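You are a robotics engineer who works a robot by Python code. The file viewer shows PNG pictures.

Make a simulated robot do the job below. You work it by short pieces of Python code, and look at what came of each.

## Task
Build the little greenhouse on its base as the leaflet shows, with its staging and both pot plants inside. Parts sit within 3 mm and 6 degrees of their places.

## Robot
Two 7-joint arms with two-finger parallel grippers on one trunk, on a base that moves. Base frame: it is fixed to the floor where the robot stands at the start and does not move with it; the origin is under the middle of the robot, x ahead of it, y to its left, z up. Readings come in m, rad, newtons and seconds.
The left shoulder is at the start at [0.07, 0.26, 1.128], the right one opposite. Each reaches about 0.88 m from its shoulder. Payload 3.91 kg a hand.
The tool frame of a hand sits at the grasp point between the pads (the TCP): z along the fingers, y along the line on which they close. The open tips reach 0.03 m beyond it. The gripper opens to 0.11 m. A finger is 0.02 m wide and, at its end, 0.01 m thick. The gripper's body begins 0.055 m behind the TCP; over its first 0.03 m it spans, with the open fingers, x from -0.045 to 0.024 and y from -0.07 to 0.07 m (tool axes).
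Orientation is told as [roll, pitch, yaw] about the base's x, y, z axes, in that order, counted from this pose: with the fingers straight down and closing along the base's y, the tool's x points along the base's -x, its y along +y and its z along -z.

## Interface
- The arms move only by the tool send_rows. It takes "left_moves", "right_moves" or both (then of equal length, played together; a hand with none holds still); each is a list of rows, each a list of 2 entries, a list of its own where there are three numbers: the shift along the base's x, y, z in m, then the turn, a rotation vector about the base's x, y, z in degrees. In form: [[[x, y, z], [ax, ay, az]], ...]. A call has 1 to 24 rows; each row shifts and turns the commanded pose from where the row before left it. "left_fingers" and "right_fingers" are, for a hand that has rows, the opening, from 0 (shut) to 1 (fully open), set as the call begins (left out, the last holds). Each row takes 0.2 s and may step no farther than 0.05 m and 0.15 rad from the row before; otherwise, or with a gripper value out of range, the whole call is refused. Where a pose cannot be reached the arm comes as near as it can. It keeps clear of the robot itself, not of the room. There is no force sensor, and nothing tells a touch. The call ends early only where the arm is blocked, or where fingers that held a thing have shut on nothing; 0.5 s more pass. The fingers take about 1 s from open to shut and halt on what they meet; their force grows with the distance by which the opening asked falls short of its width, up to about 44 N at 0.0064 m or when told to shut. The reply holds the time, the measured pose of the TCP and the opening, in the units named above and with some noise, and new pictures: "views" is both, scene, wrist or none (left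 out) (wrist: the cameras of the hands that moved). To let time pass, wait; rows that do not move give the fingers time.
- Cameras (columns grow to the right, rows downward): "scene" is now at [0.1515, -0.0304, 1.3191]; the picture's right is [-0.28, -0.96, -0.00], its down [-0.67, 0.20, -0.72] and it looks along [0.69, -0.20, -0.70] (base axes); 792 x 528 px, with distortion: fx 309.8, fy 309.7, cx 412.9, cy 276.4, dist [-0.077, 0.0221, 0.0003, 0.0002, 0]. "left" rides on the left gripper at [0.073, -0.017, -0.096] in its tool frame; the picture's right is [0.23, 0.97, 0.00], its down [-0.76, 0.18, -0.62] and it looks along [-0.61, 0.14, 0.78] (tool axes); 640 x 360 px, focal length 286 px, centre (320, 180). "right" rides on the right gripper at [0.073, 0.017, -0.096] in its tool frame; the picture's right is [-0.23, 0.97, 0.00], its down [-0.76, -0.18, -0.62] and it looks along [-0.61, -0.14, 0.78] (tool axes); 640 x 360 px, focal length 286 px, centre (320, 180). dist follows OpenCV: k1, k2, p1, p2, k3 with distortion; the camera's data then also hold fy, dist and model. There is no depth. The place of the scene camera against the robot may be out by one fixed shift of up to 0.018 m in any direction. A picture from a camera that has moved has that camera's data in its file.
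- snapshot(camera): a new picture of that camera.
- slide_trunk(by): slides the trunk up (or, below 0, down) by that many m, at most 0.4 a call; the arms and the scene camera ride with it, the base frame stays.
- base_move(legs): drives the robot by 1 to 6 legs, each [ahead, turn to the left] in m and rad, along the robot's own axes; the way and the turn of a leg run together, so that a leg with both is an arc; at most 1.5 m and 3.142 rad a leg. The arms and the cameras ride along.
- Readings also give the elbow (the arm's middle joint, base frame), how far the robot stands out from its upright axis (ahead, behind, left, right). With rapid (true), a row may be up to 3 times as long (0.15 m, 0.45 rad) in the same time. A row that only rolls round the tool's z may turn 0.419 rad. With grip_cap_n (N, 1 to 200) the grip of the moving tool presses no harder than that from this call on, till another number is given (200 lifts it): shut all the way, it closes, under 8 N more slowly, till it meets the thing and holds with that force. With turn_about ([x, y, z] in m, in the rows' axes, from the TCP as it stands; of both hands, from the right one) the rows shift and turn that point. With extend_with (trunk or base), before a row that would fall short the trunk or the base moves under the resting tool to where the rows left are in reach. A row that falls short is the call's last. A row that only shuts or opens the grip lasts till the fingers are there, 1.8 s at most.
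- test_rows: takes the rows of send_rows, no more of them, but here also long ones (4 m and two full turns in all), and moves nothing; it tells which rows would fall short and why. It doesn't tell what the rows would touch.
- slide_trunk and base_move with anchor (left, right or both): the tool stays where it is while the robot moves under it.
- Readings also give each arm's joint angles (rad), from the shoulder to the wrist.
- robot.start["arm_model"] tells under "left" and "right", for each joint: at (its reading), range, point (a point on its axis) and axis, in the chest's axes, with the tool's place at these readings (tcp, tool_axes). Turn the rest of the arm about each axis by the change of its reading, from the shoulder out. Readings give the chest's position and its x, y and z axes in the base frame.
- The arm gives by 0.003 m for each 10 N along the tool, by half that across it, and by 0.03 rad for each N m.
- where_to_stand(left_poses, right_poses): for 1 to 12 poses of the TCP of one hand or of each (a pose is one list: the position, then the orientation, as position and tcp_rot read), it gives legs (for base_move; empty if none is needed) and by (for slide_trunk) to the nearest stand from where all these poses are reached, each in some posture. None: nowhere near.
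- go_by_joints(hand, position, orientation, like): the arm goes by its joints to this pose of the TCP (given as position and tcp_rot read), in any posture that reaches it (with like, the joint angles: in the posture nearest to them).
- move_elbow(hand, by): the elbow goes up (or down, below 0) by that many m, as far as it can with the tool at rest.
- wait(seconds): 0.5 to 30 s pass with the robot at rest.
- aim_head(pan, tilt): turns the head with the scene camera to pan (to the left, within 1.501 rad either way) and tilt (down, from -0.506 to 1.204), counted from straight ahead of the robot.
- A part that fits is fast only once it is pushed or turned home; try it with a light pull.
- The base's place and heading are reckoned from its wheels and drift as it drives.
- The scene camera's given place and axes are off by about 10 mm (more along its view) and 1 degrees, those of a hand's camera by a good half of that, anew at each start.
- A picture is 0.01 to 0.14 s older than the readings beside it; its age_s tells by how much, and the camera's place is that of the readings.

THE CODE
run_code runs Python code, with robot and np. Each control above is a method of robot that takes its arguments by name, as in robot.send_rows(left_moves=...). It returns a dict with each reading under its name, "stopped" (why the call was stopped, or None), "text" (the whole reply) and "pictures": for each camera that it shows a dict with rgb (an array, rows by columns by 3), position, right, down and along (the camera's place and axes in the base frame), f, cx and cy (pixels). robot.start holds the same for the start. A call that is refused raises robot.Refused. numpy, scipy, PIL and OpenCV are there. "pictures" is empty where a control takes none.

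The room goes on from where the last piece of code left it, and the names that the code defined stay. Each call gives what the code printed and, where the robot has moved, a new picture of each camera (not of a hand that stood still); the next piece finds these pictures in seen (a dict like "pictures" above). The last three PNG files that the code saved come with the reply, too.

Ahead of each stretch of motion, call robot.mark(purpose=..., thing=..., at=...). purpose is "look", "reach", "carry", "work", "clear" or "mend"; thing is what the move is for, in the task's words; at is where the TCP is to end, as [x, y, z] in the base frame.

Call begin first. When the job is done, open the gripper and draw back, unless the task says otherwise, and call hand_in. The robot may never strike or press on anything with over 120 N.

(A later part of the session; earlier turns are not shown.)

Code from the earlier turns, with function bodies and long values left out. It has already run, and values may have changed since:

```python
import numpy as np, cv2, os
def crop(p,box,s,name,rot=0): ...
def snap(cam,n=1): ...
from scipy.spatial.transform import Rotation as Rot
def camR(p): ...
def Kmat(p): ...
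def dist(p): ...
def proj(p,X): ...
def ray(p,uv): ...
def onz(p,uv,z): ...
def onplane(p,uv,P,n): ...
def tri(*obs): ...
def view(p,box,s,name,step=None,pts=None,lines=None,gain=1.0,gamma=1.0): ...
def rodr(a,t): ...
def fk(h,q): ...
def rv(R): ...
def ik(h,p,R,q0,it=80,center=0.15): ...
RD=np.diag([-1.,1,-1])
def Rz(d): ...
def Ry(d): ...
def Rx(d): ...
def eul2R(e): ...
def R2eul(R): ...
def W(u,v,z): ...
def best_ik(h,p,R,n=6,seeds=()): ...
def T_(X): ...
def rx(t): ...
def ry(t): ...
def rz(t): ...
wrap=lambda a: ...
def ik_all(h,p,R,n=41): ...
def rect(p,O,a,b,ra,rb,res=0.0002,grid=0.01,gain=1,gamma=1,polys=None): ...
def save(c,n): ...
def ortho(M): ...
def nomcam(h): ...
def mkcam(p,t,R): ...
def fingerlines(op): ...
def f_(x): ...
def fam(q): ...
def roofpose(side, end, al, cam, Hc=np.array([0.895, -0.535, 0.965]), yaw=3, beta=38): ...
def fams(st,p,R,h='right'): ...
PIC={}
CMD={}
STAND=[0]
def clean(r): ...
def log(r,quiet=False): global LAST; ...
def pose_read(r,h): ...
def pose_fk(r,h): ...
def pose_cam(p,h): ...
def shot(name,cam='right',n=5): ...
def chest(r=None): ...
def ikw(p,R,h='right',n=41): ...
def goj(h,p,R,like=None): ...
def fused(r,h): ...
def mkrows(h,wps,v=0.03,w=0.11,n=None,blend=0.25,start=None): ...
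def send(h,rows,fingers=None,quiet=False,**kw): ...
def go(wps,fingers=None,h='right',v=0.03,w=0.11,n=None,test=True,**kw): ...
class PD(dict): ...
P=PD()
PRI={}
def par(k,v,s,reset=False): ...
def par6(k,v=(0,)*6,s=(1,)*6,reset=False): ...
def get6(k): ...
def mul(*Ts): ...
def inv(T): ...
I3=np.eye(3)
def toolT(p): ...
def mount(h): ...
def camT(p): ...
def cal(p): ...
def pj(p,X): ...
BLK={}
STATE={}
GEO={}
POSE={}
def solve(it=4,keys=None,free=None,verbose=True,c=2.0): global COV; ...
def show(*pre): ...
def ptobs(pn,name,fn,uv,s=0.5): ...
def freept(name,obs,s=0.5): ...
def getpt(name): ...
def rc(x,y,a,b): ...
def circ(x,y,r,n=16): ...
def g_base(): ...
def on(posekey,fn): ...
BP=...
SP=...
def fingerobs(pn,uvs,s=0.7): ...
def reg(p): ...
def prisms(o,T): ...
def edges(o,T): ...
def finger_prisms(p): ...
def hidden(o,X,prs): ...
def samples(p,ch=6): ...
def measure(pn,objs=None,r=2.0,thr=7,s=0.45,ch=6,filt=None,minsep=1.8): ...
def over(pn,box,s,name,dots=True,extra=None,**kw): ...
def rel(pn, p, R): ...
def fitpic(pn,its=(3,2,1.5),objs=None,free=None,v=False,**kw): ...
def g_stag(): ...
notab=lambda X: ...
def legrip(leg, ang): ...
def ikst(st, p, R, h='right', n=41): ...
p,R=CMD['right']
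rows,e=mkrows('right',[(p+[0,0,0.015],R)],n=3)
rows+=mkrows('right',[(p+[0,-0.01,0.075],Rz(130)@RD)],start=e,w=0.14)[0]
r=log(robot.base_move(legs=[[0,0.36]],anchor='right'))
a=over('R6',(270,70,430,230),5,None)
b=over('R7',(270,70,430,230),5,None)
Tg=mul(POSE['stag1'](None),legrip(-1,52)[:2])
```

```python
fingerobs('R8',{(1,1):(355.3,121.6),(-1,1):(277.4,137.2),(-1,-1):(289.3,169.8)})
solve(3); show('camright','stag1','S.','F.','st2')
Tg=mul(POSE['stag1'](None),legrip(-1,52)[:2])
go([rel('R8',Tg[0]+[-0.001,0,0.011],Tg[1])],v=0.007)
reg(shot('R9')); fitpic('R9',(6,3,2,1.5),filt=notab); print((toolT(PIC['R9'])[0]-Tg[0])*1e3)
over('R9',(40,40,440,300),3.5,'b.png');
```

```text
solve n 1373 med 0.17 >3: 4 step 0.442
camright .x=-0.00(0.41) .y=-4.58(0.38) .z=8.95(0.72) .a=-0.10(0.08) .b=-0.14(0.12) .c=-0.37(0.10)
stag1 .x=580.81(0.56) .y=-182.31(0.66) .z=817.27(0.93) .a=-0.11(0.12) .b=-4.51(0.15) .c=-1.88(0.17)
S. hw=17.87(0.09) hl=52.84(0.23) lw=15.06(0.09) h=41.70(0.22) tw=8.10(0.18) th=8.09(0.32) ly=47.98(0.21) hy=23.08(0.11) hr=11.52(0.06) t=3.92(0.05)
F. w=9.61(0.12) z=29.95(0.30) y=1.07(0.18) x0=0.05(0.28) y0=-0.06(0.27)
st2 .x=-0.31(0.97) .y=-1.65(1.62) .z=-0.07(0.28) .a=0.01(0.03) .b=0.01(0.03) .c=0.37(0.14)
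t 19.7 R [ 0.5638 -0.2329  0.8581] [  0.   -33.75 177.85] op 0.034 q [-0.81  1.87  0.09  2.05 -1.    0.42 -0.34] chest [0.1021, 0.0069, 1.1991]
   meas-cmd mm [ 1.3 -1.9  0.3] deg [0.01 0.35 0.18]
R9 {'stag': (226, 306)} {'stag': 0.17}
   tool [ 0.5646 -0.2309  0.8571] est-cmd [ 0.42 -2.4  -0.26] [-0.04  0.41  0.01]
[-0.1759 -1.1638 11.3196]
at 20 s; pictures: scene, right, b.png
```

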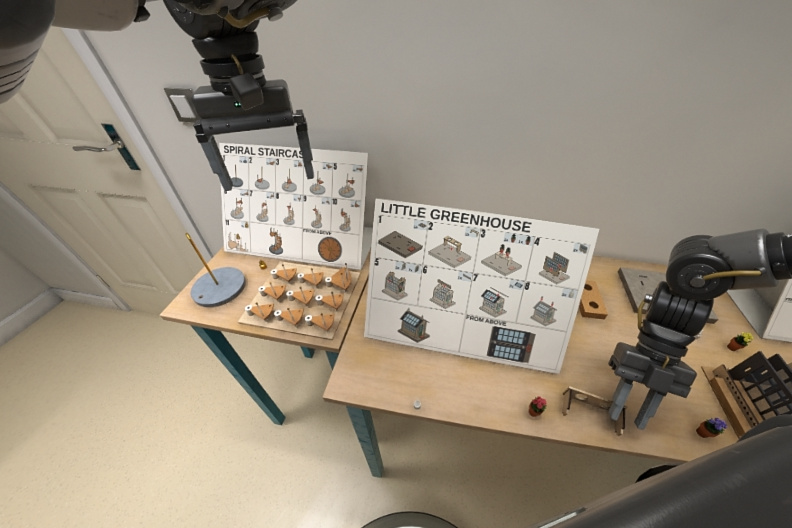

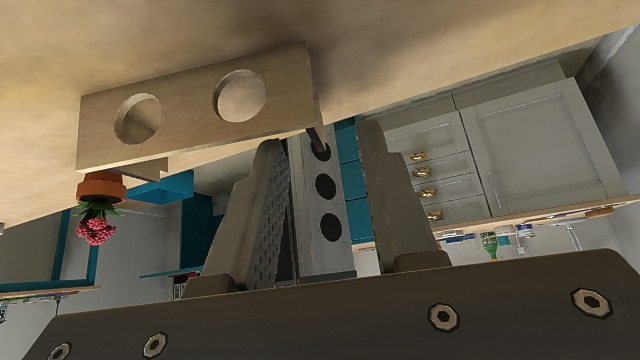

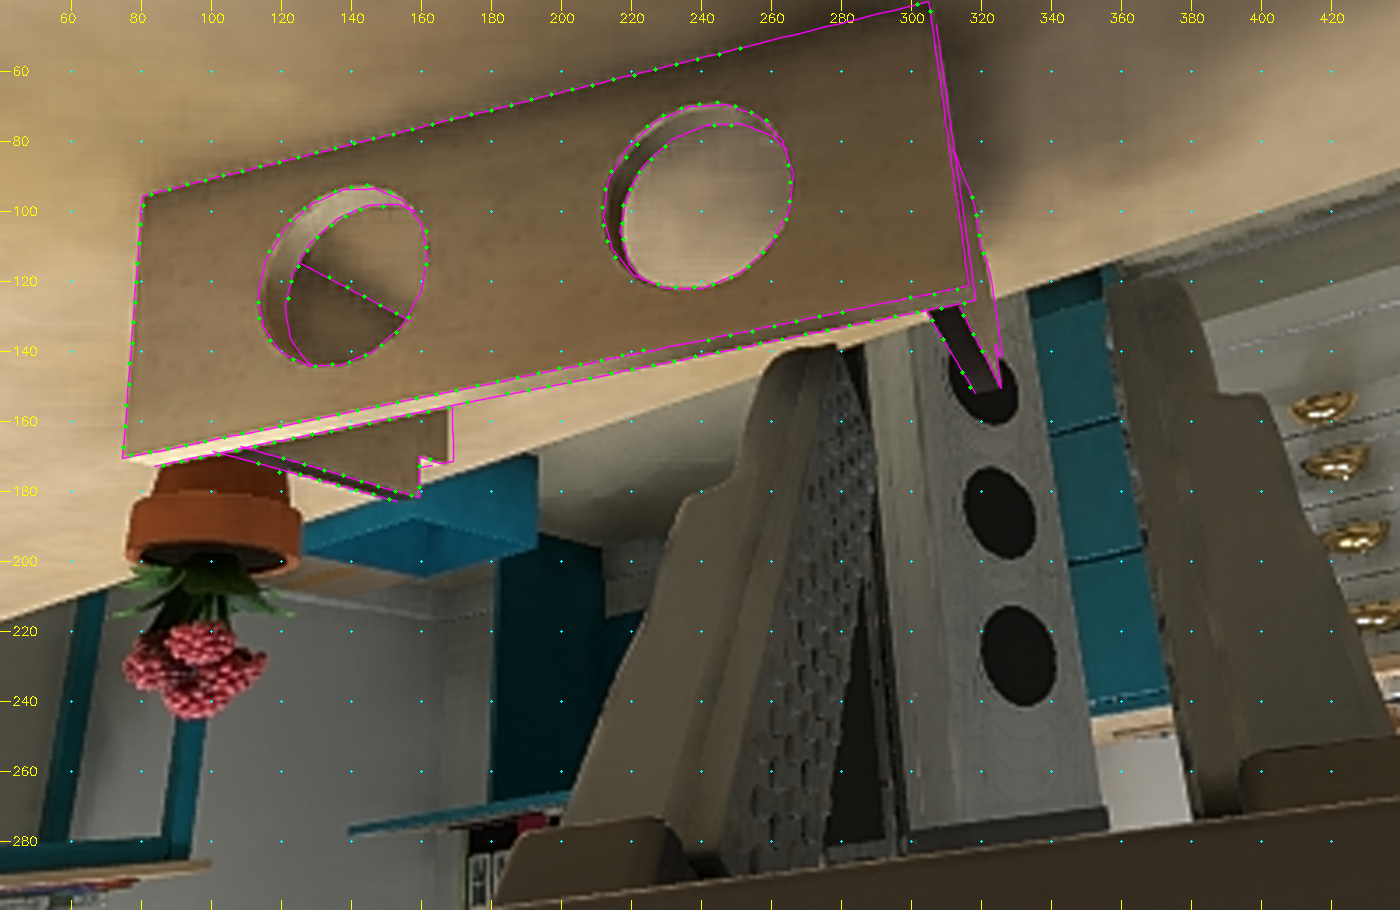

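```python
def grip(op,cap=None,h='right',n=1):
    kw={} if cap is None else dict(grip_cap_n=cap)
    return send(h,[[[0,0,0],[0,0,0]]]*n,op,**kw)
go([rel('R9',Tg[0],Tg[1])],v=0.004,fingers=0.02)
grip(0)
par6('stagH',s=(3,3,3,3,3,3)); G_STAG=inv(legrip(-1,52)[:2]); POSE['stagH']=lambda p:mul(toolT(p),G_STAG,get6('stagH')); STATE['stag']='stagH'
reg(shot('R10')); fitpic('R10',(8,4,2,1.5),free=['stagH'],filt=notab); show('stagH')
over('R10',(40,40,440,300),3.5,'b.png');
```

```text
t 21.0 R [ 0.5642 -0.2302  0.8485] [  0.34 -33.06 177.67] op 0.02 q [-0.88  1.88  0.11  2.05 -0.96  0.4  -0.33] chest [0.1021, 0.0072, 1.1991]
   meas-cmd mm [ 1.1 -0.9  1.6] deg [-0.22  0.    0.17]
t 21.6 R [ 0.5636 -0.2301  0.848 ] [  0.23 -33.   177.79] op 0.0028 q [-0.88  1.88  0.12  2.05 -0.96  0.4  -0.33] chest [0.1021, 0.007, 1.1991]
   meas-cmd mm [ 0.4 -0.8  1.2] deg [-0.21 -0.03  0.18]
R10 {'stag': (209, 291)} {'stag': 0.21}
   tool [ 0.5639 -0.2281  0.8473] est-cmd [-0.46 -0.77  1.21] [-0.21 -0.03  0.13]
stagH .x=0.41(0.07) .y=0.15(0.09) .z=0.36(0.14) .a=-0.24(0.10) .b=0.34(0.14) .c=0.13(0.08)
at 22 s; pictures: scene, right, b.png
```

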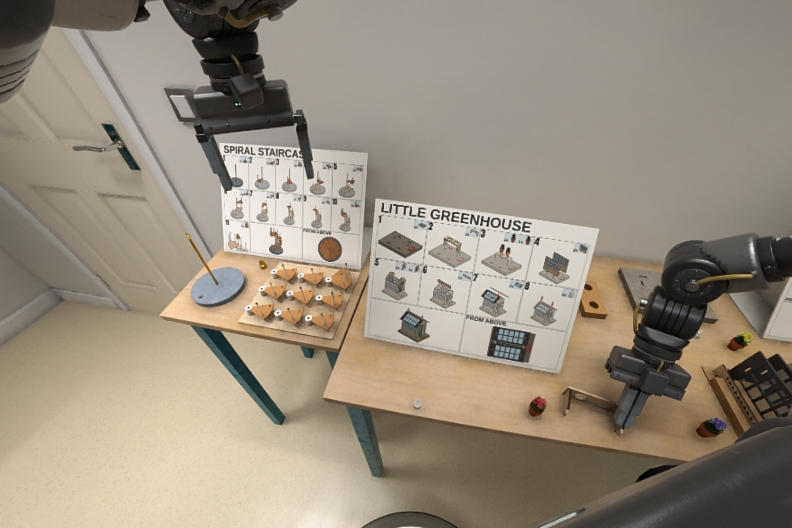

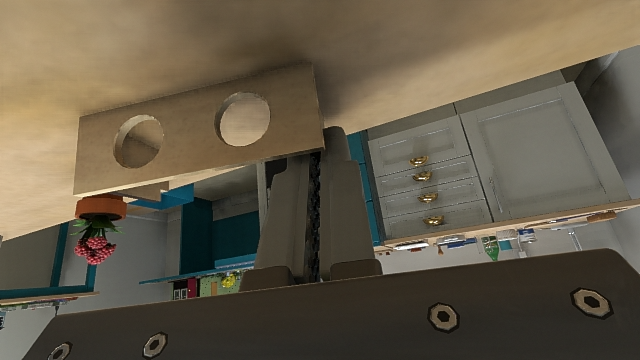

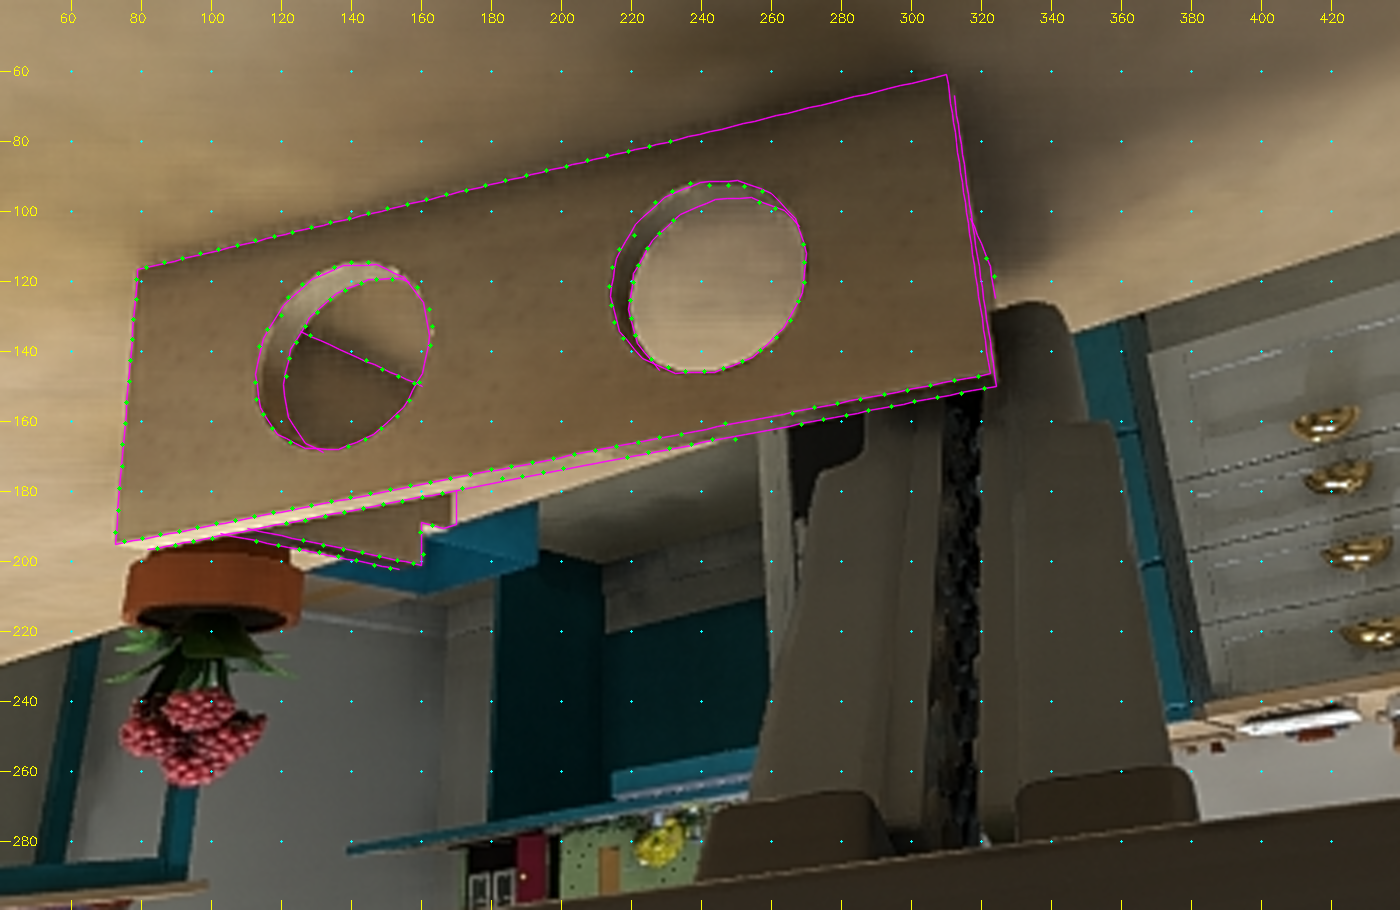

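```python
solve(2); show('camright','base','B.','S.')
print([T_(getpt(k)) for k in('rk1','rk2','rk3')])
Tb=get6('base'); HB=lambda x,y,z:get6('base')[0]+get6('base')[1]@np.array([x,y,z])*1e-3
rk=(getpt('rk1')+getpt('rk3'))/2; vv=Rz(10.5)@[0,-1,0]
RK=lambda d,z:np.r_[(rk+vv*d)[:2],z]
KW={'potL':HB(20,23,70),'farW':HB(48,0,135),'farWhi':HB(48,0,240),'nearW':HB(-48,0,135),'gabLhi':HB(0,68,320),'gabRhi':HB(0,-68,320),'gabR':HB(0,-68,185),'rackG':RK(0.215,0.98),'rackGhi':RK(0.18,1.12),'ridge':RK(0.017,0.85),'wall':RK(0.118,0.94),'wallhi':RK(0.118,1.03)}
for hd in(34,38,42,46):
    for z in(1.12,1.2):
        o=[]
        for k,X in KW.items():
            s=[x for x in ikst((0.21,0.02,hd,z),X,Rz(100)@RD) if x[1][1]>1.57]; o.append('%s %.2f/%.1f'%(k,s[0][0],s[0][1][1]) if s else k+' --')
        print(hd,z,' '.join(o))
```

```text
solve n 1808 med 0.17 >3: 11 step 0.299
camright .x=0.07(0.40) .y=-4.50(0.38) .z=9.06(0.68) .a=-0.08(0.08) .b=-0.15(0.12) .c=-0.37(0.10)
base .x=954.40(1.41) .y=-368.26(1.08) .z=816.62(0.89) .a=0.01(0.05) .b=0.00(0.05) .c=10.78(0.17)
B. hw=75.23(0.37) yl=90.05(0.38) yr=104.55(0.51) t=17.30(0.22) sx=48.19(0.27) sy=35.85(0.24) sl=10.64(0.20) sw=2.14(0.12) gx=19.75(0.36) gy=47.95(0.19) gl=8.32(0.41)
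S. hw=17.86(0.08) hl=52.74(0.21) lw=15.05(0.07) h=41.74(0.20) tw=8.06(0.14) th=8.14(0.32) ly=47.94(0.19) hy=23.01(0.09) hr=11.60(0.05) t=4.04(0.04)
[array([ 0.4787, -0.5573,  0.8001]), array([ 0.4776, -0.7807,  0.7988]), array([ 0.6585, -0.5576,  0.7993])]
34 1.12 potL 0.37/2.2 farW 0.31/2.3 farWhi 0.24/2.3 nearW 0.45/2.1 gabLhi 0.09/2.5 gabRhi 0.33/2.2 gabR 0.37/2.2 rackG 0.42/2.1 rackGhi 0.20/2.4 ridge 0.39/2.2 wall 0.30/2.3 wallhi 0.19/2.4
34 1.2 potL 0.15/2.2 farW 0.19/2.3 farWhi 0.30/2.3 nearW 0.55/2.0 gabLhi 0.24/2.3 gabRhi 0.31/2.2 gabR 0.43/2.1 rackG 0.52/2.0 rackGhi 0.28/2.3 ridge 0.52/2.0 wall 0.40/2.2 wallhi 0.29/2.3
38 1.12 potL 0.52/2.0 farW 0.41/2.1 farWhi 0.27/2.3 nearW 0.45/2.1 gabLhi 0.14/2.4 gabRhi 0.39/2.2 gabR 0.42/2.1 rackG 0.42/2.1 rackGhi 0.23/2.3 ridge 0.30/2.3 wall 0.36/2.2 wallhi 0.23/2.3
38 1.2 potL 0.27/2.0 farW 0.31/2.2 farWhi 0.38/2.2 nearW 0.58/2.0 gabLhi 0.28/2.3 gabRhi 0.34/2.2 gabR 0.52/2.0 rackG 0.53/2.0 rackGhi 0.31/2.3 ridge 0.51/2.1 wall 0.46/2.1 wallhi 0.34/2.2
42 1.12 potL 0.56/2.0 farW 0.47/2.1 farWhi 0.32/2.2 nearW 0.45/2.1 gabLhi 0.16/2.4 gabRhi 0.41/2.2 gabR 0.45/2.1 rackG 0.37/2.2 rackGhi 0.22/2.3 ridge 0.39/2.2 wall 0.41/2.2 wallhi 0.29/2.3
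42 1.2 potL 0.46/1.9 farW 0.45/2.1 farWhi 0.45/2.1 nearW 0.59/2.0 gabLhi 0.30/2.3 gabRhi 0.38/2.2 gabR 0.57/2.0 rackG 0.44/2.1 rackGhi 0.30/2.3 ridge 0.54/2.0 wall 0.53/2.0 wallhi 0.39/2.2
46 1.12 potL 0.59/2.0 farW 0.52/2.0 farWhi 0.37/2.2 nearW 0.45/2.1 gabLhi 0.17/2.4 gabRhi 0.42/2.1 gabR 0.48/2.1 rackG 0.32/2.2 rackGhi 0.18/2.4 ridge 0.47/2.1 wall 0.35/2.2 wallhi 0.24/2.3
46 1.2 potL 0.70/1.9 farW 0.62/1.9 farWhi 0.47/2.1 nearW 0.57/2.0 gabLhi 0.31/2.3 gabRhi 0.41/2.2 gabR 0.60/2.0 rackG 0.37/2.2 rackGhi 0.24/2.3 ridge 0.58/2.0 wall 0.42/1.9 wallhi 0.34/2.2
at 22 s; pictures: none, as the robot has not moved
```

```python
def held(key): return lambda: mul(inv(toolT(PIC['R10'])),POSE[key](PIC['R10']))
def tool_for(key,Tpart): return mul(Tpart,inv(held(key)()))
def HT(x,y,z,R=I3): return mul(get6('base'),(np.array([x,y,z])*1e-3,R))
Tp=tool_for('stagH',HT(P['B.gx'],0,P['S.h']))
robot.mark(purpose='carry',thing='staging',at=Tp[0].round(3).tolist())
p,R=CMD['right']
go([(p+[0,0,0.04],R),([0.75,-0.37,1.08],Rz(8)@Ry(-12)@Rz(180)@RD)])
reg(shot('R11'))
STAND[0]=3
r=log(robot.base_move(legs=[[0,-0.50],[0.11,0],[0,0.54]])); print(r['robot x, y, heading'])
CMD['right']=fused(r,'right')
robot.mark(purpose='look',thing='greenhouse base',at=CMD['right'][0].round(3).tolist())
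log(robot.aim_head(pan=-1.1,tilt=0.6))
reg(shot('R12')); reg(shot('C12','scene'));
```

```text
t 24.8 R [ 0.7501 -0.37    1.0807] [   0.     11.86 -171.89] op 0.0028 q [ 0.36  2.2  -0.7   1.84 -0.97  0.38 -0.93] chest [0.1022, 0.0069, 1.1991]
   meas-cmd mm [ 0.6 -0.1  0.3] deg [-0.05  0.17  0.08]
t 29.4 R [ 0.8773 -0.3209  1.0809] [   0.06   11.97 -169.08] op 0.0028 q [ 0.37  2.2  -0.7   1.84 -0.97  0.37 -0.93] chest [0.21, 0.0244, 1.1981]
[0.2092, 0.0216, 0.701]
t 30.9 R [ 0.8775 -0.321   1.0802] [   0.06   11.92 -169.08] op 0.0028 q [ 0.37  2.2  -0.7   1.84 -0.97  0.37 -0.93] chest [0.2119, 0.0236, 1.1988]
at 31 s; pictures: scene, right, left
```

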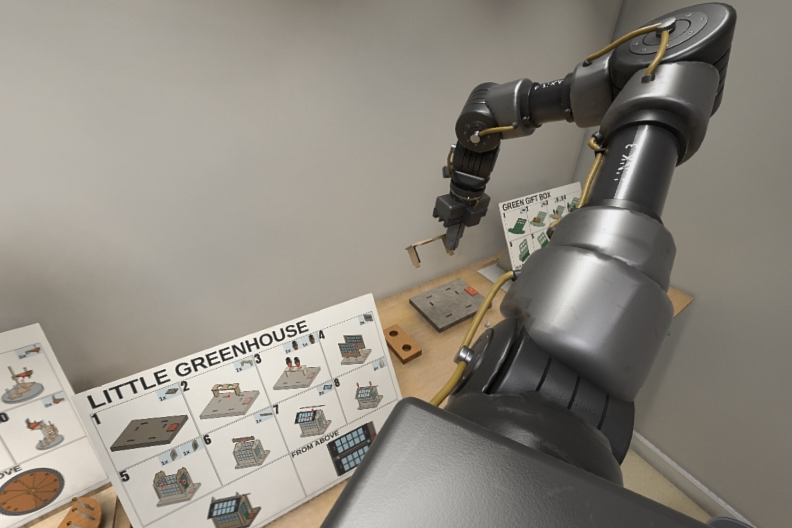

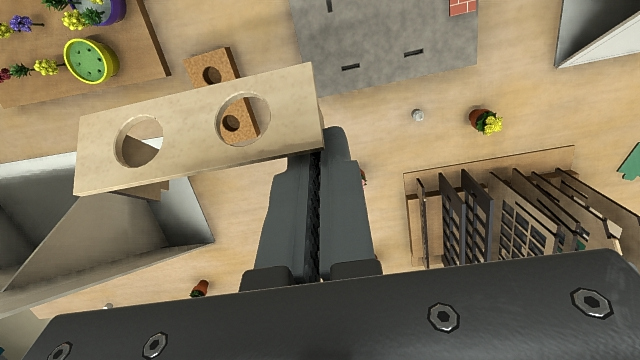

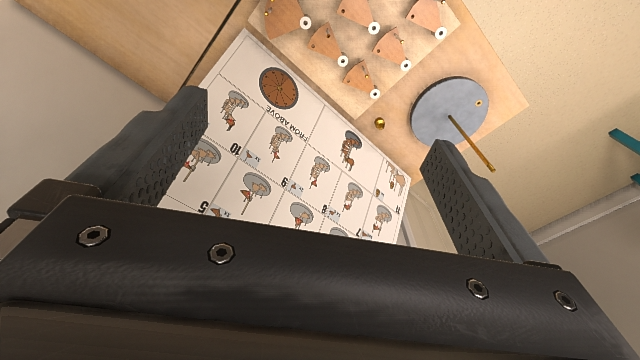

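```python
fitpic('R12',(8,5,3,2,1.5),free=['st3'],filt=notab); show('st3')
fitpic('R11',(4,2,1.5),filt=notab)
over('R12',(270,0,500,120),6,'a.png')
Tp=tool_for('stagH',HT(P['B.gx'],0,P['S.h']))
if max(abs(P['st3.x']),abs(P['st3.y']))<25 and np.median(np.abs(BLK[('R12','edge','base')]()))<0.5:
    robot.mark(purpose='carry',thing='staging',at=Tp[0].round(3).tolist())
    go([rel('R12',Tp[0]+[0,0,0.05],Tp[1])],v=0.025)
    reg(shot('R13')); fitpic('R13',(6,3,2,1.5),free=['st3'],filt=notab); print(LAST['right_elbow'])
    over('R13',(40,0,520,300),3,'b.png');
```

```text
R12 {'base': (49, 84), 'stag': (232, 292)} {'base': 0.3, 'stag': 0.45}
   tool [ 0.8809 -0.3197  1.0775] est-cmd [ 0.39 -1.07 -1.49] [ 0.02  0.06 -0.02]
st3 .x=2.78(1.27) .y=2.09(2.35) .z=-0.25(0.29) .a=0.02(0.03) .b=0.04(0.03) .c=0.00(0.14)
R11 {'stag': (230, 292)} {'stag': 0.39}
   tool [ 0.7527 -0.3685  1.0794] est-cmd [ 0.59 -0.99 -0.35] [-0.06  0.15  0.06]
t 33.4 R [ 0.9509 -0.4195  0.8993] [  -0.11   52.43 -169.6 ] op 0.0028 q [ 0.96  1.92 -1.96  1.61  0.28 -0.1  -1.29] chest [0.2117, 0.0236, 1.1989]
   meas-cmd mm [ 1.9 -1.4  0.3] deg [-0.04  0.05 -0.09]
R13 {'base': (73, 82), 'stag': (222, 292)} {'base': 0.24, 'stag': 0.39}
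   tool [ 0.9552 -0.4171  0.8954] est-cmd [ 1.63 -0.99 -1.54] [-0.06 -0.04 -0.1 ]
[0.6002, -0.466, 1.2459]
at 33 s; pictures: scene, right, a.png, b.png
```

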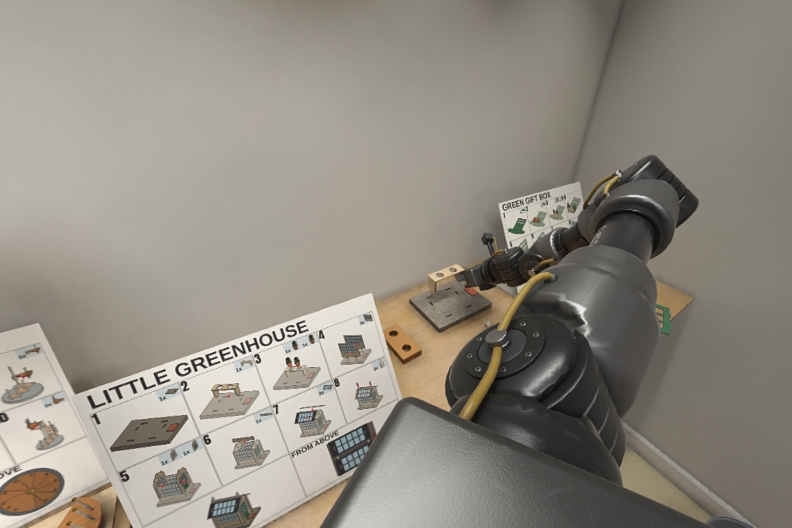

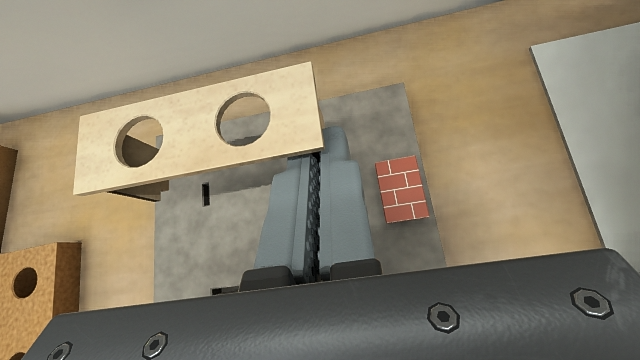

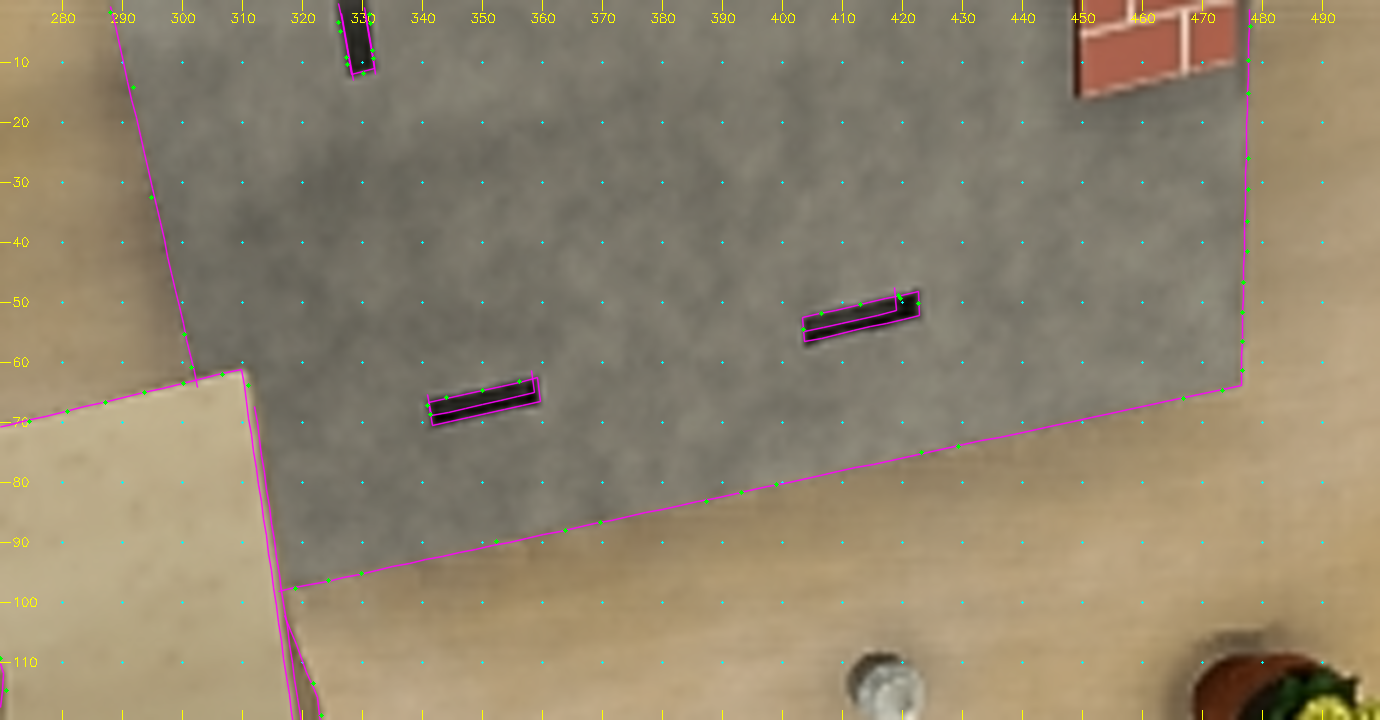

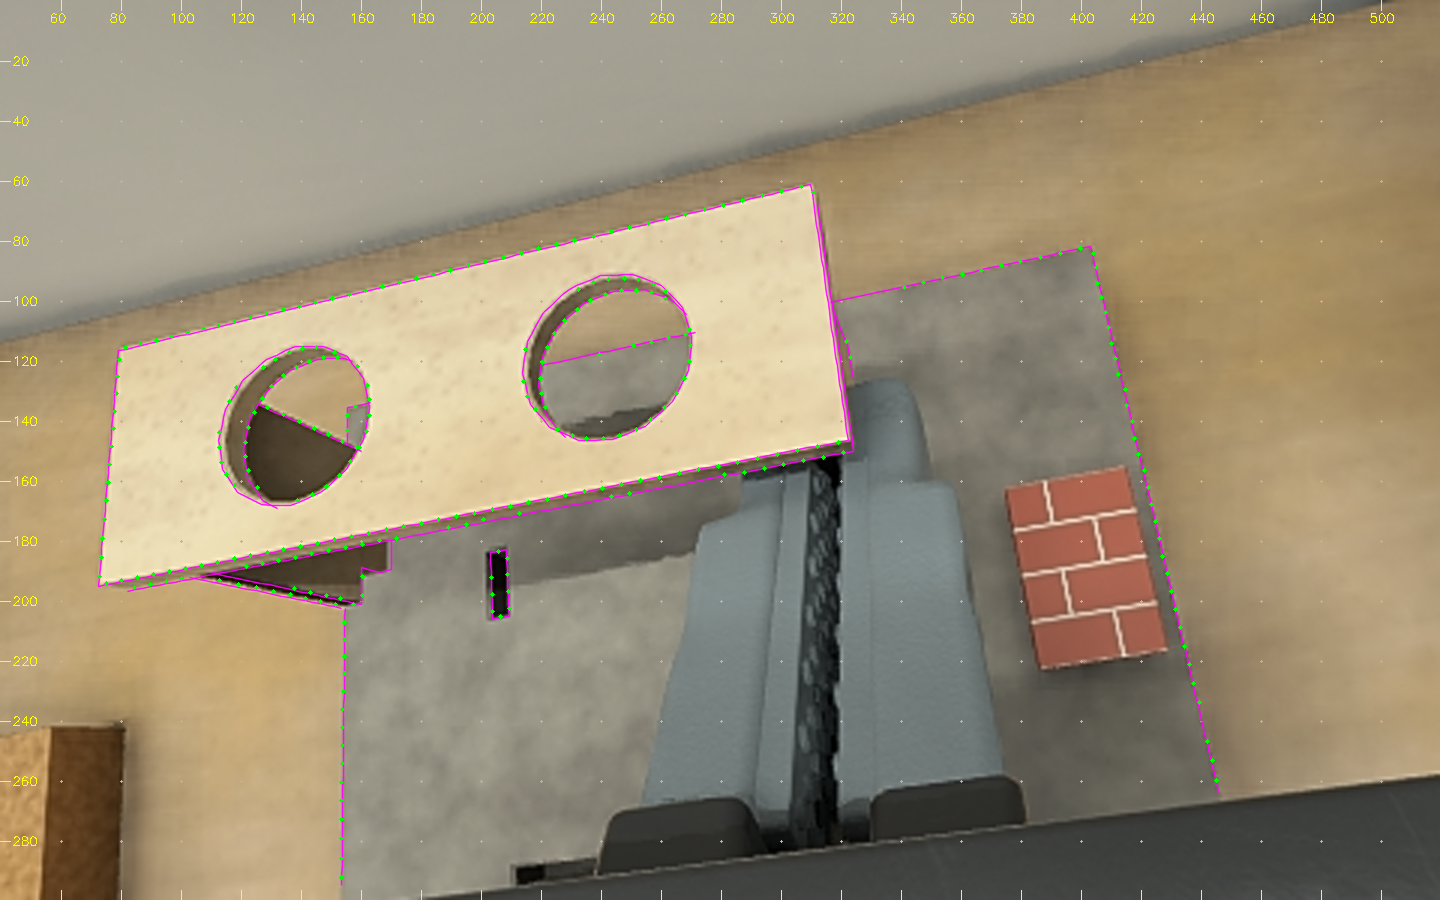

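```python
import inspect
for k,v,s in(('dx',21,2),('dy0',76,2),('dy1',102,2),('dt',3,1)): par('B.'+k,v,s)
def g_base():
    L=[np.array([[-P['B.hw'],-P['B.yr']],[P['B.hw'],-P['B.yr']],[P['B.hw'],P['B.yl']],[-P['B.hw'],P['B.yl']]])]
    L+=[rc(a*P['B.sx'],b*P['B.sy'],P['B.sw'],P['B.sl']) for a in(-1,1) for b in(-1,1)]+[rc(P['B.gx'],b*P['B.gy'],P['B.gl'],P['B.sw']) for b in(-1,1)]
    return [(L,P['B.t'],(np.array([0,0,-P['B.t']/2]),I3)),([rc(0,-(P['B.dy0']+P['B.dy1'])/2,P['B.dx'],(P['B.dy1']-P['B.dy0'])/2)],P['B.dt'],(np.array([0,0,P['B.dt']/2]),I3))]
GEO['base']=g_base
def inH(X): t,R=get6('base'); return (np.array(X)-t)@R*1e3
D_=inH(onz(cal('R13'),[(374.7,163),(414.7,155.3),(428.7,216),(387,222.7)],P['base.z']*1e-3+0.003)); print(D_)
P['B.dx']=(D_[0,0]-D_[3,0])/2; P['B.dy0']=-D_[0,1]; P['B.dy1']=-D_[1,1]
SKIP={'base':lambda X:(X[:,2]<-3)&(np.abs(X[:,0])<70)&(np.abs(X[:,1])<80),'stag':lambda X:X[:,2]<-P['S.h']-4.5}
_samples0=samples
def samples(p,ch=6):
    S=_samples0(p,ch)
    for o in list(S):
        if o in SKIP:
            t,R=POSE[p['state'][o]](p); k=~SKIP[o]((S[o]['X']-t)@R*1e3); S[o]={a:b[k] for a,b in S[o].items()}
            if not k.any(): del S[o]
    return S
GAM=[2.2]
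def measure(pn,objs=None,r=2.0,thr=6,s=0.4,ch=6,filt=None,minsep=1.8):
    p=PIC[pn]; S=samples(p,ch)
    if not S: return {}
    UV=np.concatenate([v['uv'] for v in S.values()]); TT=np.concatenate([v['b']-v['a'] for v in S.values()]); LL=np.linalg.norm(TT,axis=1); TT=TT/(LL[:,None]+1e-9); cnt={}
    img=cv2.GaussianBlur(((p['rgb']/255.)**GAM[0]).astype(np.float32),(0,0),0.5)
    for o,v in S.items():
        if objs and o not in objs: continue
        BLK.pop((pn,'edge',o),None)
        T=v['b']-v['a']; L=np.linalg.norm(T,axis=1); T=T/(L[:,None]+1e-9); N=np.c_[-T[:,1],T[:,0]]; d=np.arange(-r-1,r+1.01,0.125)
        Q=v['uv'][:,None,None]+N[:,None,None]*d[None,:,None,None]+T[:,None,None]*(np.linspace(-0.35,0.35,5)[None,None,:,None]*L[:,None,None,None])
        sh=Q.shape[:3]; Qf=Q.reshape(sh[0],-1,2).astype(np.float32)
        I=cv2.remap(img,Qf[...,0],Qf[...,1],cv2.INTER_CUBIC,borderMode=cv2.BORDER_REPLICATE).reshape(*sh,3).mean(2)
        Im=np.clip(I.mean((1,2)),0.004,1); G=np.linalg.norm(I[:,8:]-I[:,:-8],axis=2)/1.73*(255/GAM[0]*Im**(1/GAM[0]-1))[:,None]; dd=d[4:-4]; E=[];U=[]
        keep=np.ones(len(L),bool)
        if filt: t_,R_=POSE[p['state'][o]](p); keep=filt((v['X']-t_)@R_*1e3)
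        for i in range(len(L)):
            if L[i]<2.0 or not keep[i]: continue
            rel_=UV-v['uv'][i]; dn=rel_@N[i]; near=(np.abs(rel_@T[i])<(L[i]+LL)*0.4)&(np.abs(TT@T[i])>0.8)&(np.abs(dn)>0.35)&(np.abs(dn)<2*r+1)
            lo,hi=-r,r
            if near.any():
                x=dn[near]
                if np.abs(x).min()<minsep: continue
                if (x>0).any(): hi=min(r,x[x>0].min()/2)
                if (x<0).any(): lo=max(-r,x[x<0].max()/2)
            g=G[i]; m=np.where((g[1:-1]>=g[:-2])&(g[1:-1]>g[2:])&(g[1:-1]>thr)&(dd[1:-1]>lo)&(dd[1:-1]<hi))[0]+1
            if not len(m): continue
            j=m[np.argmax(g[m]*np.exp(-0.5*(dd[m]/r)**2))]
            if g[j]<0.4*g[max(0,j-12):j+13].max(): continue
            x=dd[j]+0.125*0.5*(g[j-1]-g[j+1])/(g[j-1]-2*g[j]+g[j+1]-1e-9); E.append(v['ei'][i]); U.append(v['uv'][i]+N[i]*x)
        cnt[o]=(len(E),len(L))
        if len(E)<2: continue
        E=np.array(E); U=np.array(U); w=1/(s*np.sqrt(np.maximum(1,np.bincount(E)[E]/6)))
        def res(p=p,o=o,E=E,U=U,w=w):
            A,B=edges(o,POSE[p['state'][o]](p)); ab=pj(p,np.r_[A[E],B[E]]); a,b=ab[:len(E)],ab[len(E):]; t=b-a; return w*(t[:,0]*(U-a)[:,1]-t[:,1]*(U-a)[:,0])/np.linalg.norm(t,axis=1)
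        BLK[(pn,'edge',o)]=res; p.setdefault('meas',{})[o]=U
    return cnt
for k in PRI:
    if k.startswith('picR') and k[-1] in 'xyz': PRI[k]=(0,1.0)
RN=['R%d'%i for i in range(14)]
for g in (1.0,1.6,2.2):
    GAM[0]=g
    for pn in RN: measure(pn,r=1.8)
    solve(2); print(g); show('S.','B.','stagH','camright')
```

```text
[[  19.5701  -74.717     3.0207]
 [  19.9018 -100.5353    3.0273]
 [ -19.6437 -100.5804    3.0242]
 [ -19.9247  -75.2632    3.0177]]
solve n 2781 med 0.24 >3: 58 step 0.344
1.0
S. hw=17.85(0.07) hl=52.80(0.20) lw=15.02(0.06) h=41.87(0.17) tw=8.10(0.10) th=7.92(0.32) ly=47.94(0.18) hy=23.00(0.09) hr=11.56(0.04) t=3.96(0.03)
B. hw=75.21(0.30) yl=90.19(0.32) yr=105.04(0.40) t=17.40(0.20) sx=48.14(0.22) sy=35.90(0.19) sl=10.62(0.14) sw=2.28(0.07) gx=19.79(0.22) gy=47.95(0.18) gl=8.31(0.18) dx=20.07(0.25) dy0=75.48(0.31) dy1=100.97(0.41) dt=2.72(0.53)
stagH .x=0.42(0.42) .y=-0.02(0.39) .z=0.02(0.65) .a=-0.07(0.13) .b=0.36(0.10) .c=-0.00(0.09)
camright .x=0.20(0.39) .y=-4.41(0.36) .z=9.46(0.70) .a=-0.06(0.07) .b=-0.17(0.11) .c=-0.38(0.09)
solve n 2794 med 0.22 >3: 40 step 0.125
1.6
S. hw=17.85(0.07) hl=52.83(0.20) lw=15.04(0.06) h=41.92(0.17) tw=8.08(0.10) th=7.93(0.33) ly=47.94(0.18) hy=22.99(0.09) hr=11.53(0.04) t=3.91(0.03)
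B. hw=75.10(0.28) yl=90.22(0.32) yr=105.03(0.39) t=17.52(0.20) sx=48.10(0.21) sy=35.93(0.18) sl=10.70(0.14) sw=2.38(0.07) gx=19.71(0.21) gy=47.96(0.18) gl=8.40(0.18) dx=20.19(0.12) dy0=75.44(0.31) dy1=100.94(0.41) dt=2.79(0.48)
stagH .x=0.43(0.42) .y=-0.01(0.38) .z=-0.05(0.65) .a=-0.08(0.12) .b=0.32(0.10) .c=0.00(0.09)
camright .x=0.12(0.38) .y=-4.35(0.35) .z=9.36(0.70) .a=-0.03(0.07) .b=-0.14(0.10) .c=-0.40(0.09)
solve n 2795 med 0.22 >3: 35 step 0.042
2.2
S. hw=17.86(0.07) hl=52.86(0.20) lw=15.06(0.06) h=41.98(0.17) tw=8.12(0.10) th=7.92(0.33) ly=47.98(0.18) hy=22.99(0.09) hr=11.54(0.04) t=3.92(0.03)
B. hw=75.12(0.28) yl=90.21(0.32) yr=105.04(0.39) t=17.66(0.20) sx=48.12(0.21) sy=35.97(0.18) sl=10.81(0.14) sw=2.52(0.07) gx=19.71(0.21) gy=48.00(0.18) gl=8.51(0.17) dx=20.18(0.12) dy0=75.47(0.31) dy1=100.91(0.41) dt=2.88(0.49)
stagH .x=0.48(0.42) .y=0.02(0.38) .z=-0.11(0.65) .a=-0.07(0.12) .b=0.32(0.10) .c=-0.01(0.09)
camright .x=0.11(0.38) .y=-4.35(0.35) .z=9.38(0.70) .a=-0.03(0.07) .b=-0.13(0.10) .c=-0.39(0.09)
at 33 s; pictures: none, as the robot has not moved
```

```python
for k,v,s in(('S.ly',48,0.05),('B.sx',48,0.1),('B.sy',36,0.1),('S.hy',23,0.05),('B.hw',75,0.15)): par(k,v,s)
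solve(2)
def perr(pn,key,Ttar):
    t,R=POSE[key](PIC[pn]); Rb=get6('base')[1]; e=(t-Ttar[0])@Rb*1e3; a=np.degrees(rv(R@Ttar[1].T))@Rb; print('  part err mm',e.round(2),'deg',a.round(2)); return e,a
def where(pn,key,pts): return inH(on(key,lambda:pts)(PIC[pn])).round(2)
TS=lambda dz=0:HT(P['B.gx'],0,P['S.h']+dz)
perr('R13','stagH',TS())
go([rel('R13',*tool_for('stagH',TS(11.5)))],v=0.006)
reg(shot('R14')); fitpic('R14',(5,3,2,1.5)); perr('R14','stagH',TS()); print(where('R14','stagH',[[0,48,-50],[0,-48,-50]]))
over('R14',(40,40,520,300),3,'b.png');
```

```text
solve n 2795 med 0.22 >3: 34 step 0.023
  part err mm [ 1.66 -0.43 49.51] deg [-0.03 -0.11 -0.2 ]
t 35.5 R [ 0.9481 -0.4179  0.8595] [  -0.11   52.43 -169.6 ] op 0.0028 q [ 1.02  1.83 -2.13  1.55  0.4  -0.13 -1.27] chest [0.2118, 0.0235, 1.1992]
   meas-cmd mm [ 0.5 -0.3 -0.6] deg [-0.04 -0.1  -0.28]
R14 {'base': (95, 144), 'stag': (239, 288)} {'base': 0.22, 'stag': 0.35}
   tool [ 0.9508 -0.4161  0.8577] est-cmd [-0.2  -0.21 -1.69] [-0.01 -0.1  -0.45]
  part err mm [-1.37  1.2  10.73] deg [-0.02 -0.11 -0.35]
[[ 18.73  49.18   2.7 ]
 [ 18.13 -46.82   2.74]]
at 35 s; pictures: scene, right, b.png
```

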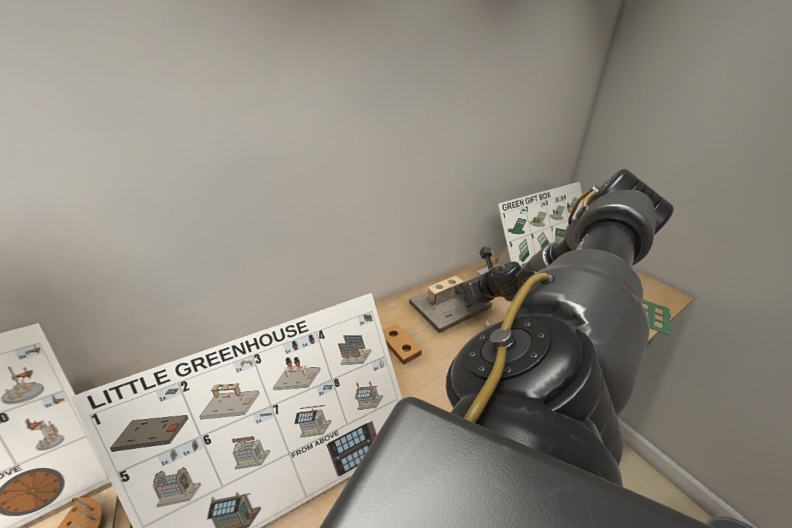

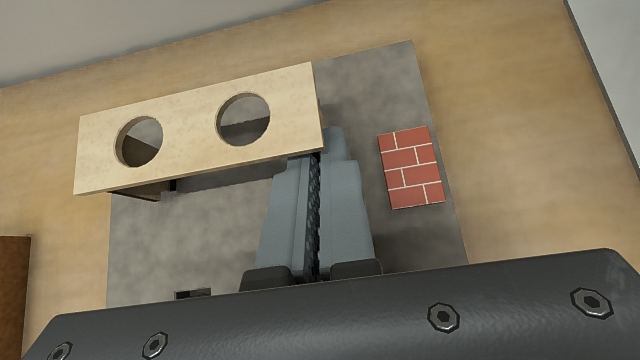

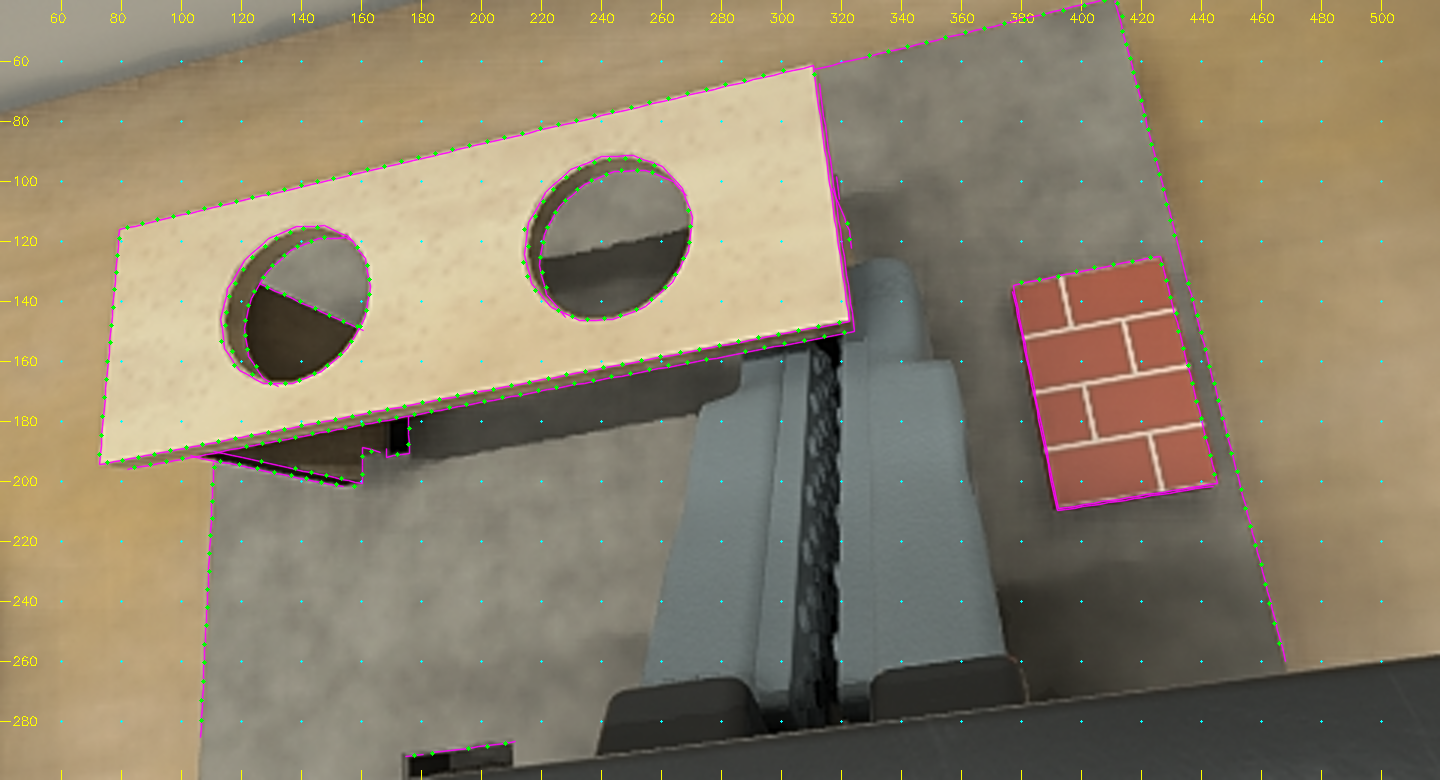

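```python
NP=[14]
def look(its=(4,2.5,1.5),free=None,**kw):
    NP[0]+=1; pn='R%d'%NP[0]; reg(shot(pn)); fitpic(pn,its,free=free,**kw); return pn
cur=lambda:'R%d'%NP[0]
go([rel(cur(),*tool_for('stagH',TS(8.8)))],n=3,test=False)
pn=look(); perr(pn,'stagH',TS()); print(where(pn,'stagH',[[0,48,-50],[0,-48,-50]]))
over(pn,(130,160,220,220),12,'b.png',gamma=0.5);
```

```text
t 36.6 R [ 0.9506 -0.4202  0.8579] [   0.06   52.43 -169.02] op 0.0028 q [ 1.02  1.82 -2.14  1.53  0.41 -0.11 -1.27] chest [0.2119, 0.0236, 1.1992]
   meas-cmd mm [ 0.8 -1.1 -0.6] deg [-0.1  -0.2  -0.17]
R15 {'base': (94, 139), 'stag': (240, 288)} {'base': 0.18, 'stag': 0.35}
   tool [ 0.9522 -0.4179  0.8562] est-cmd [-0.64 -1.   -1.29] [-0.07 -0.2  -0.22]
  part err mm [-0.79 -0.56  9.18] deg [-0.08 -0.08  0.23]
[[ 18.8   47.37   1.11]
 [ 19.19 -48.63   1.24]]
at 37 s; pictures: scene, b.png
```

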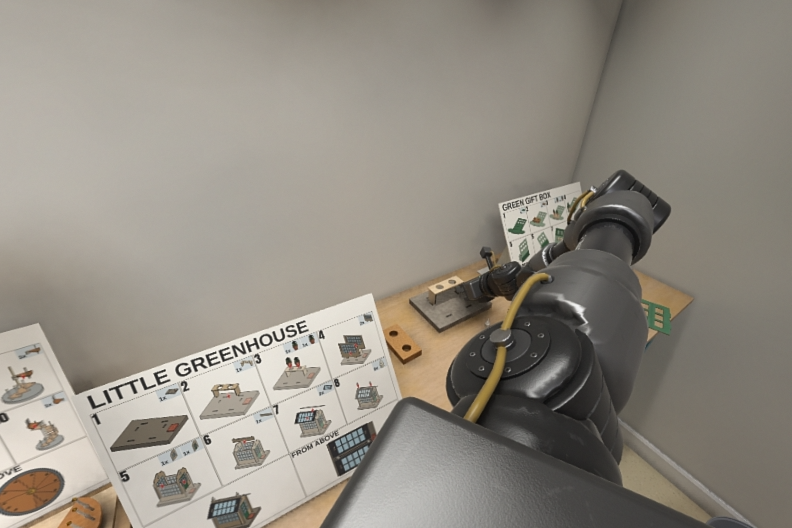

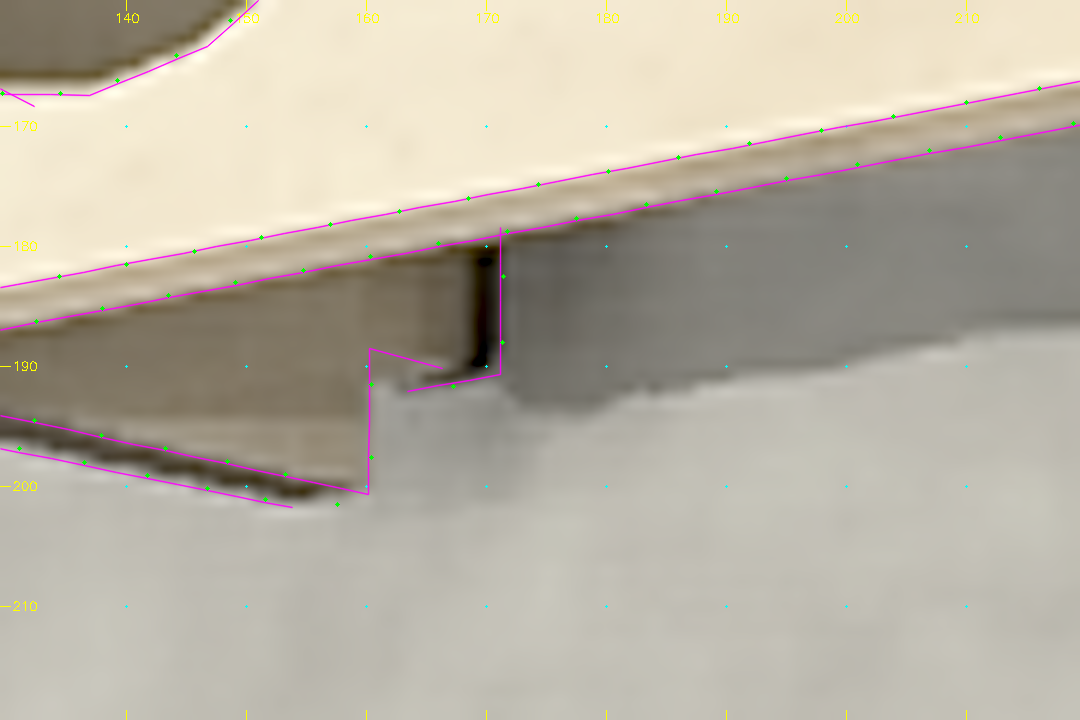

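```python
def nudge(d,a=(0,0,0),n=3,about=None,fingers=None,**kw):
    # shift d (mm) and turn a (deg) in house axes
    Rb=get6('st%d'%STAND[0])[1].T@get6('base')[1]; p,R=CMD['right']; dR=Rot.from_rotvec(np.radians(Rb@np.array(a,float))).as_matrix(); dp=Rb@np.array(d,float)*1e-3
    if about is not None: dp=dp+(I3-dR)@(R@np.array(about)*1e-3)
    return go([(p+dp,dR@R)],n=n,test=False,fingers=fingers,**kw)
nudge([0.7,0.4,-5.5],[0,0,-0.1],n=4)
pn=look(); perr(pn,'stagH',TS()); print(where(pn,'stagH',[[0,48,-50],[0,-48,-50]]))
over(pn,(40,40,520,300),3,'b.png');
```

```text
t 38.2 R [ 0.9509 -0.4185  0.8529] [   0.11   52.2  -169.02] op 0.0028 q [ 1.02  1.81 -2.15  1.52  0.42 -0.12 -1.26] chest [0.2115, 0.0235, 1.1992]
   meas-cmd mm [ 1.1 -0.4  0.5] deg [-0.13 -0.05 -0.14]
R16 {'base': (133, 180), 'stag': (239, 288)} {'base': 0.11, 'stag': 0.52}
   tool [ 0.9527 -0.4167  0.8513] est-cmd [-0.79 -0.34 -0.65] [-0.09 -0.06 -0.2 ]
  part err mm [-0.01  0.47  4.25] deg [-0.07  0.06  0.15]
[[ 19.52  48.41  -3.81]
 [ 19.77 -47.59  -3.7 ]]
at 38 s; pictures: scene, right, b.png
```

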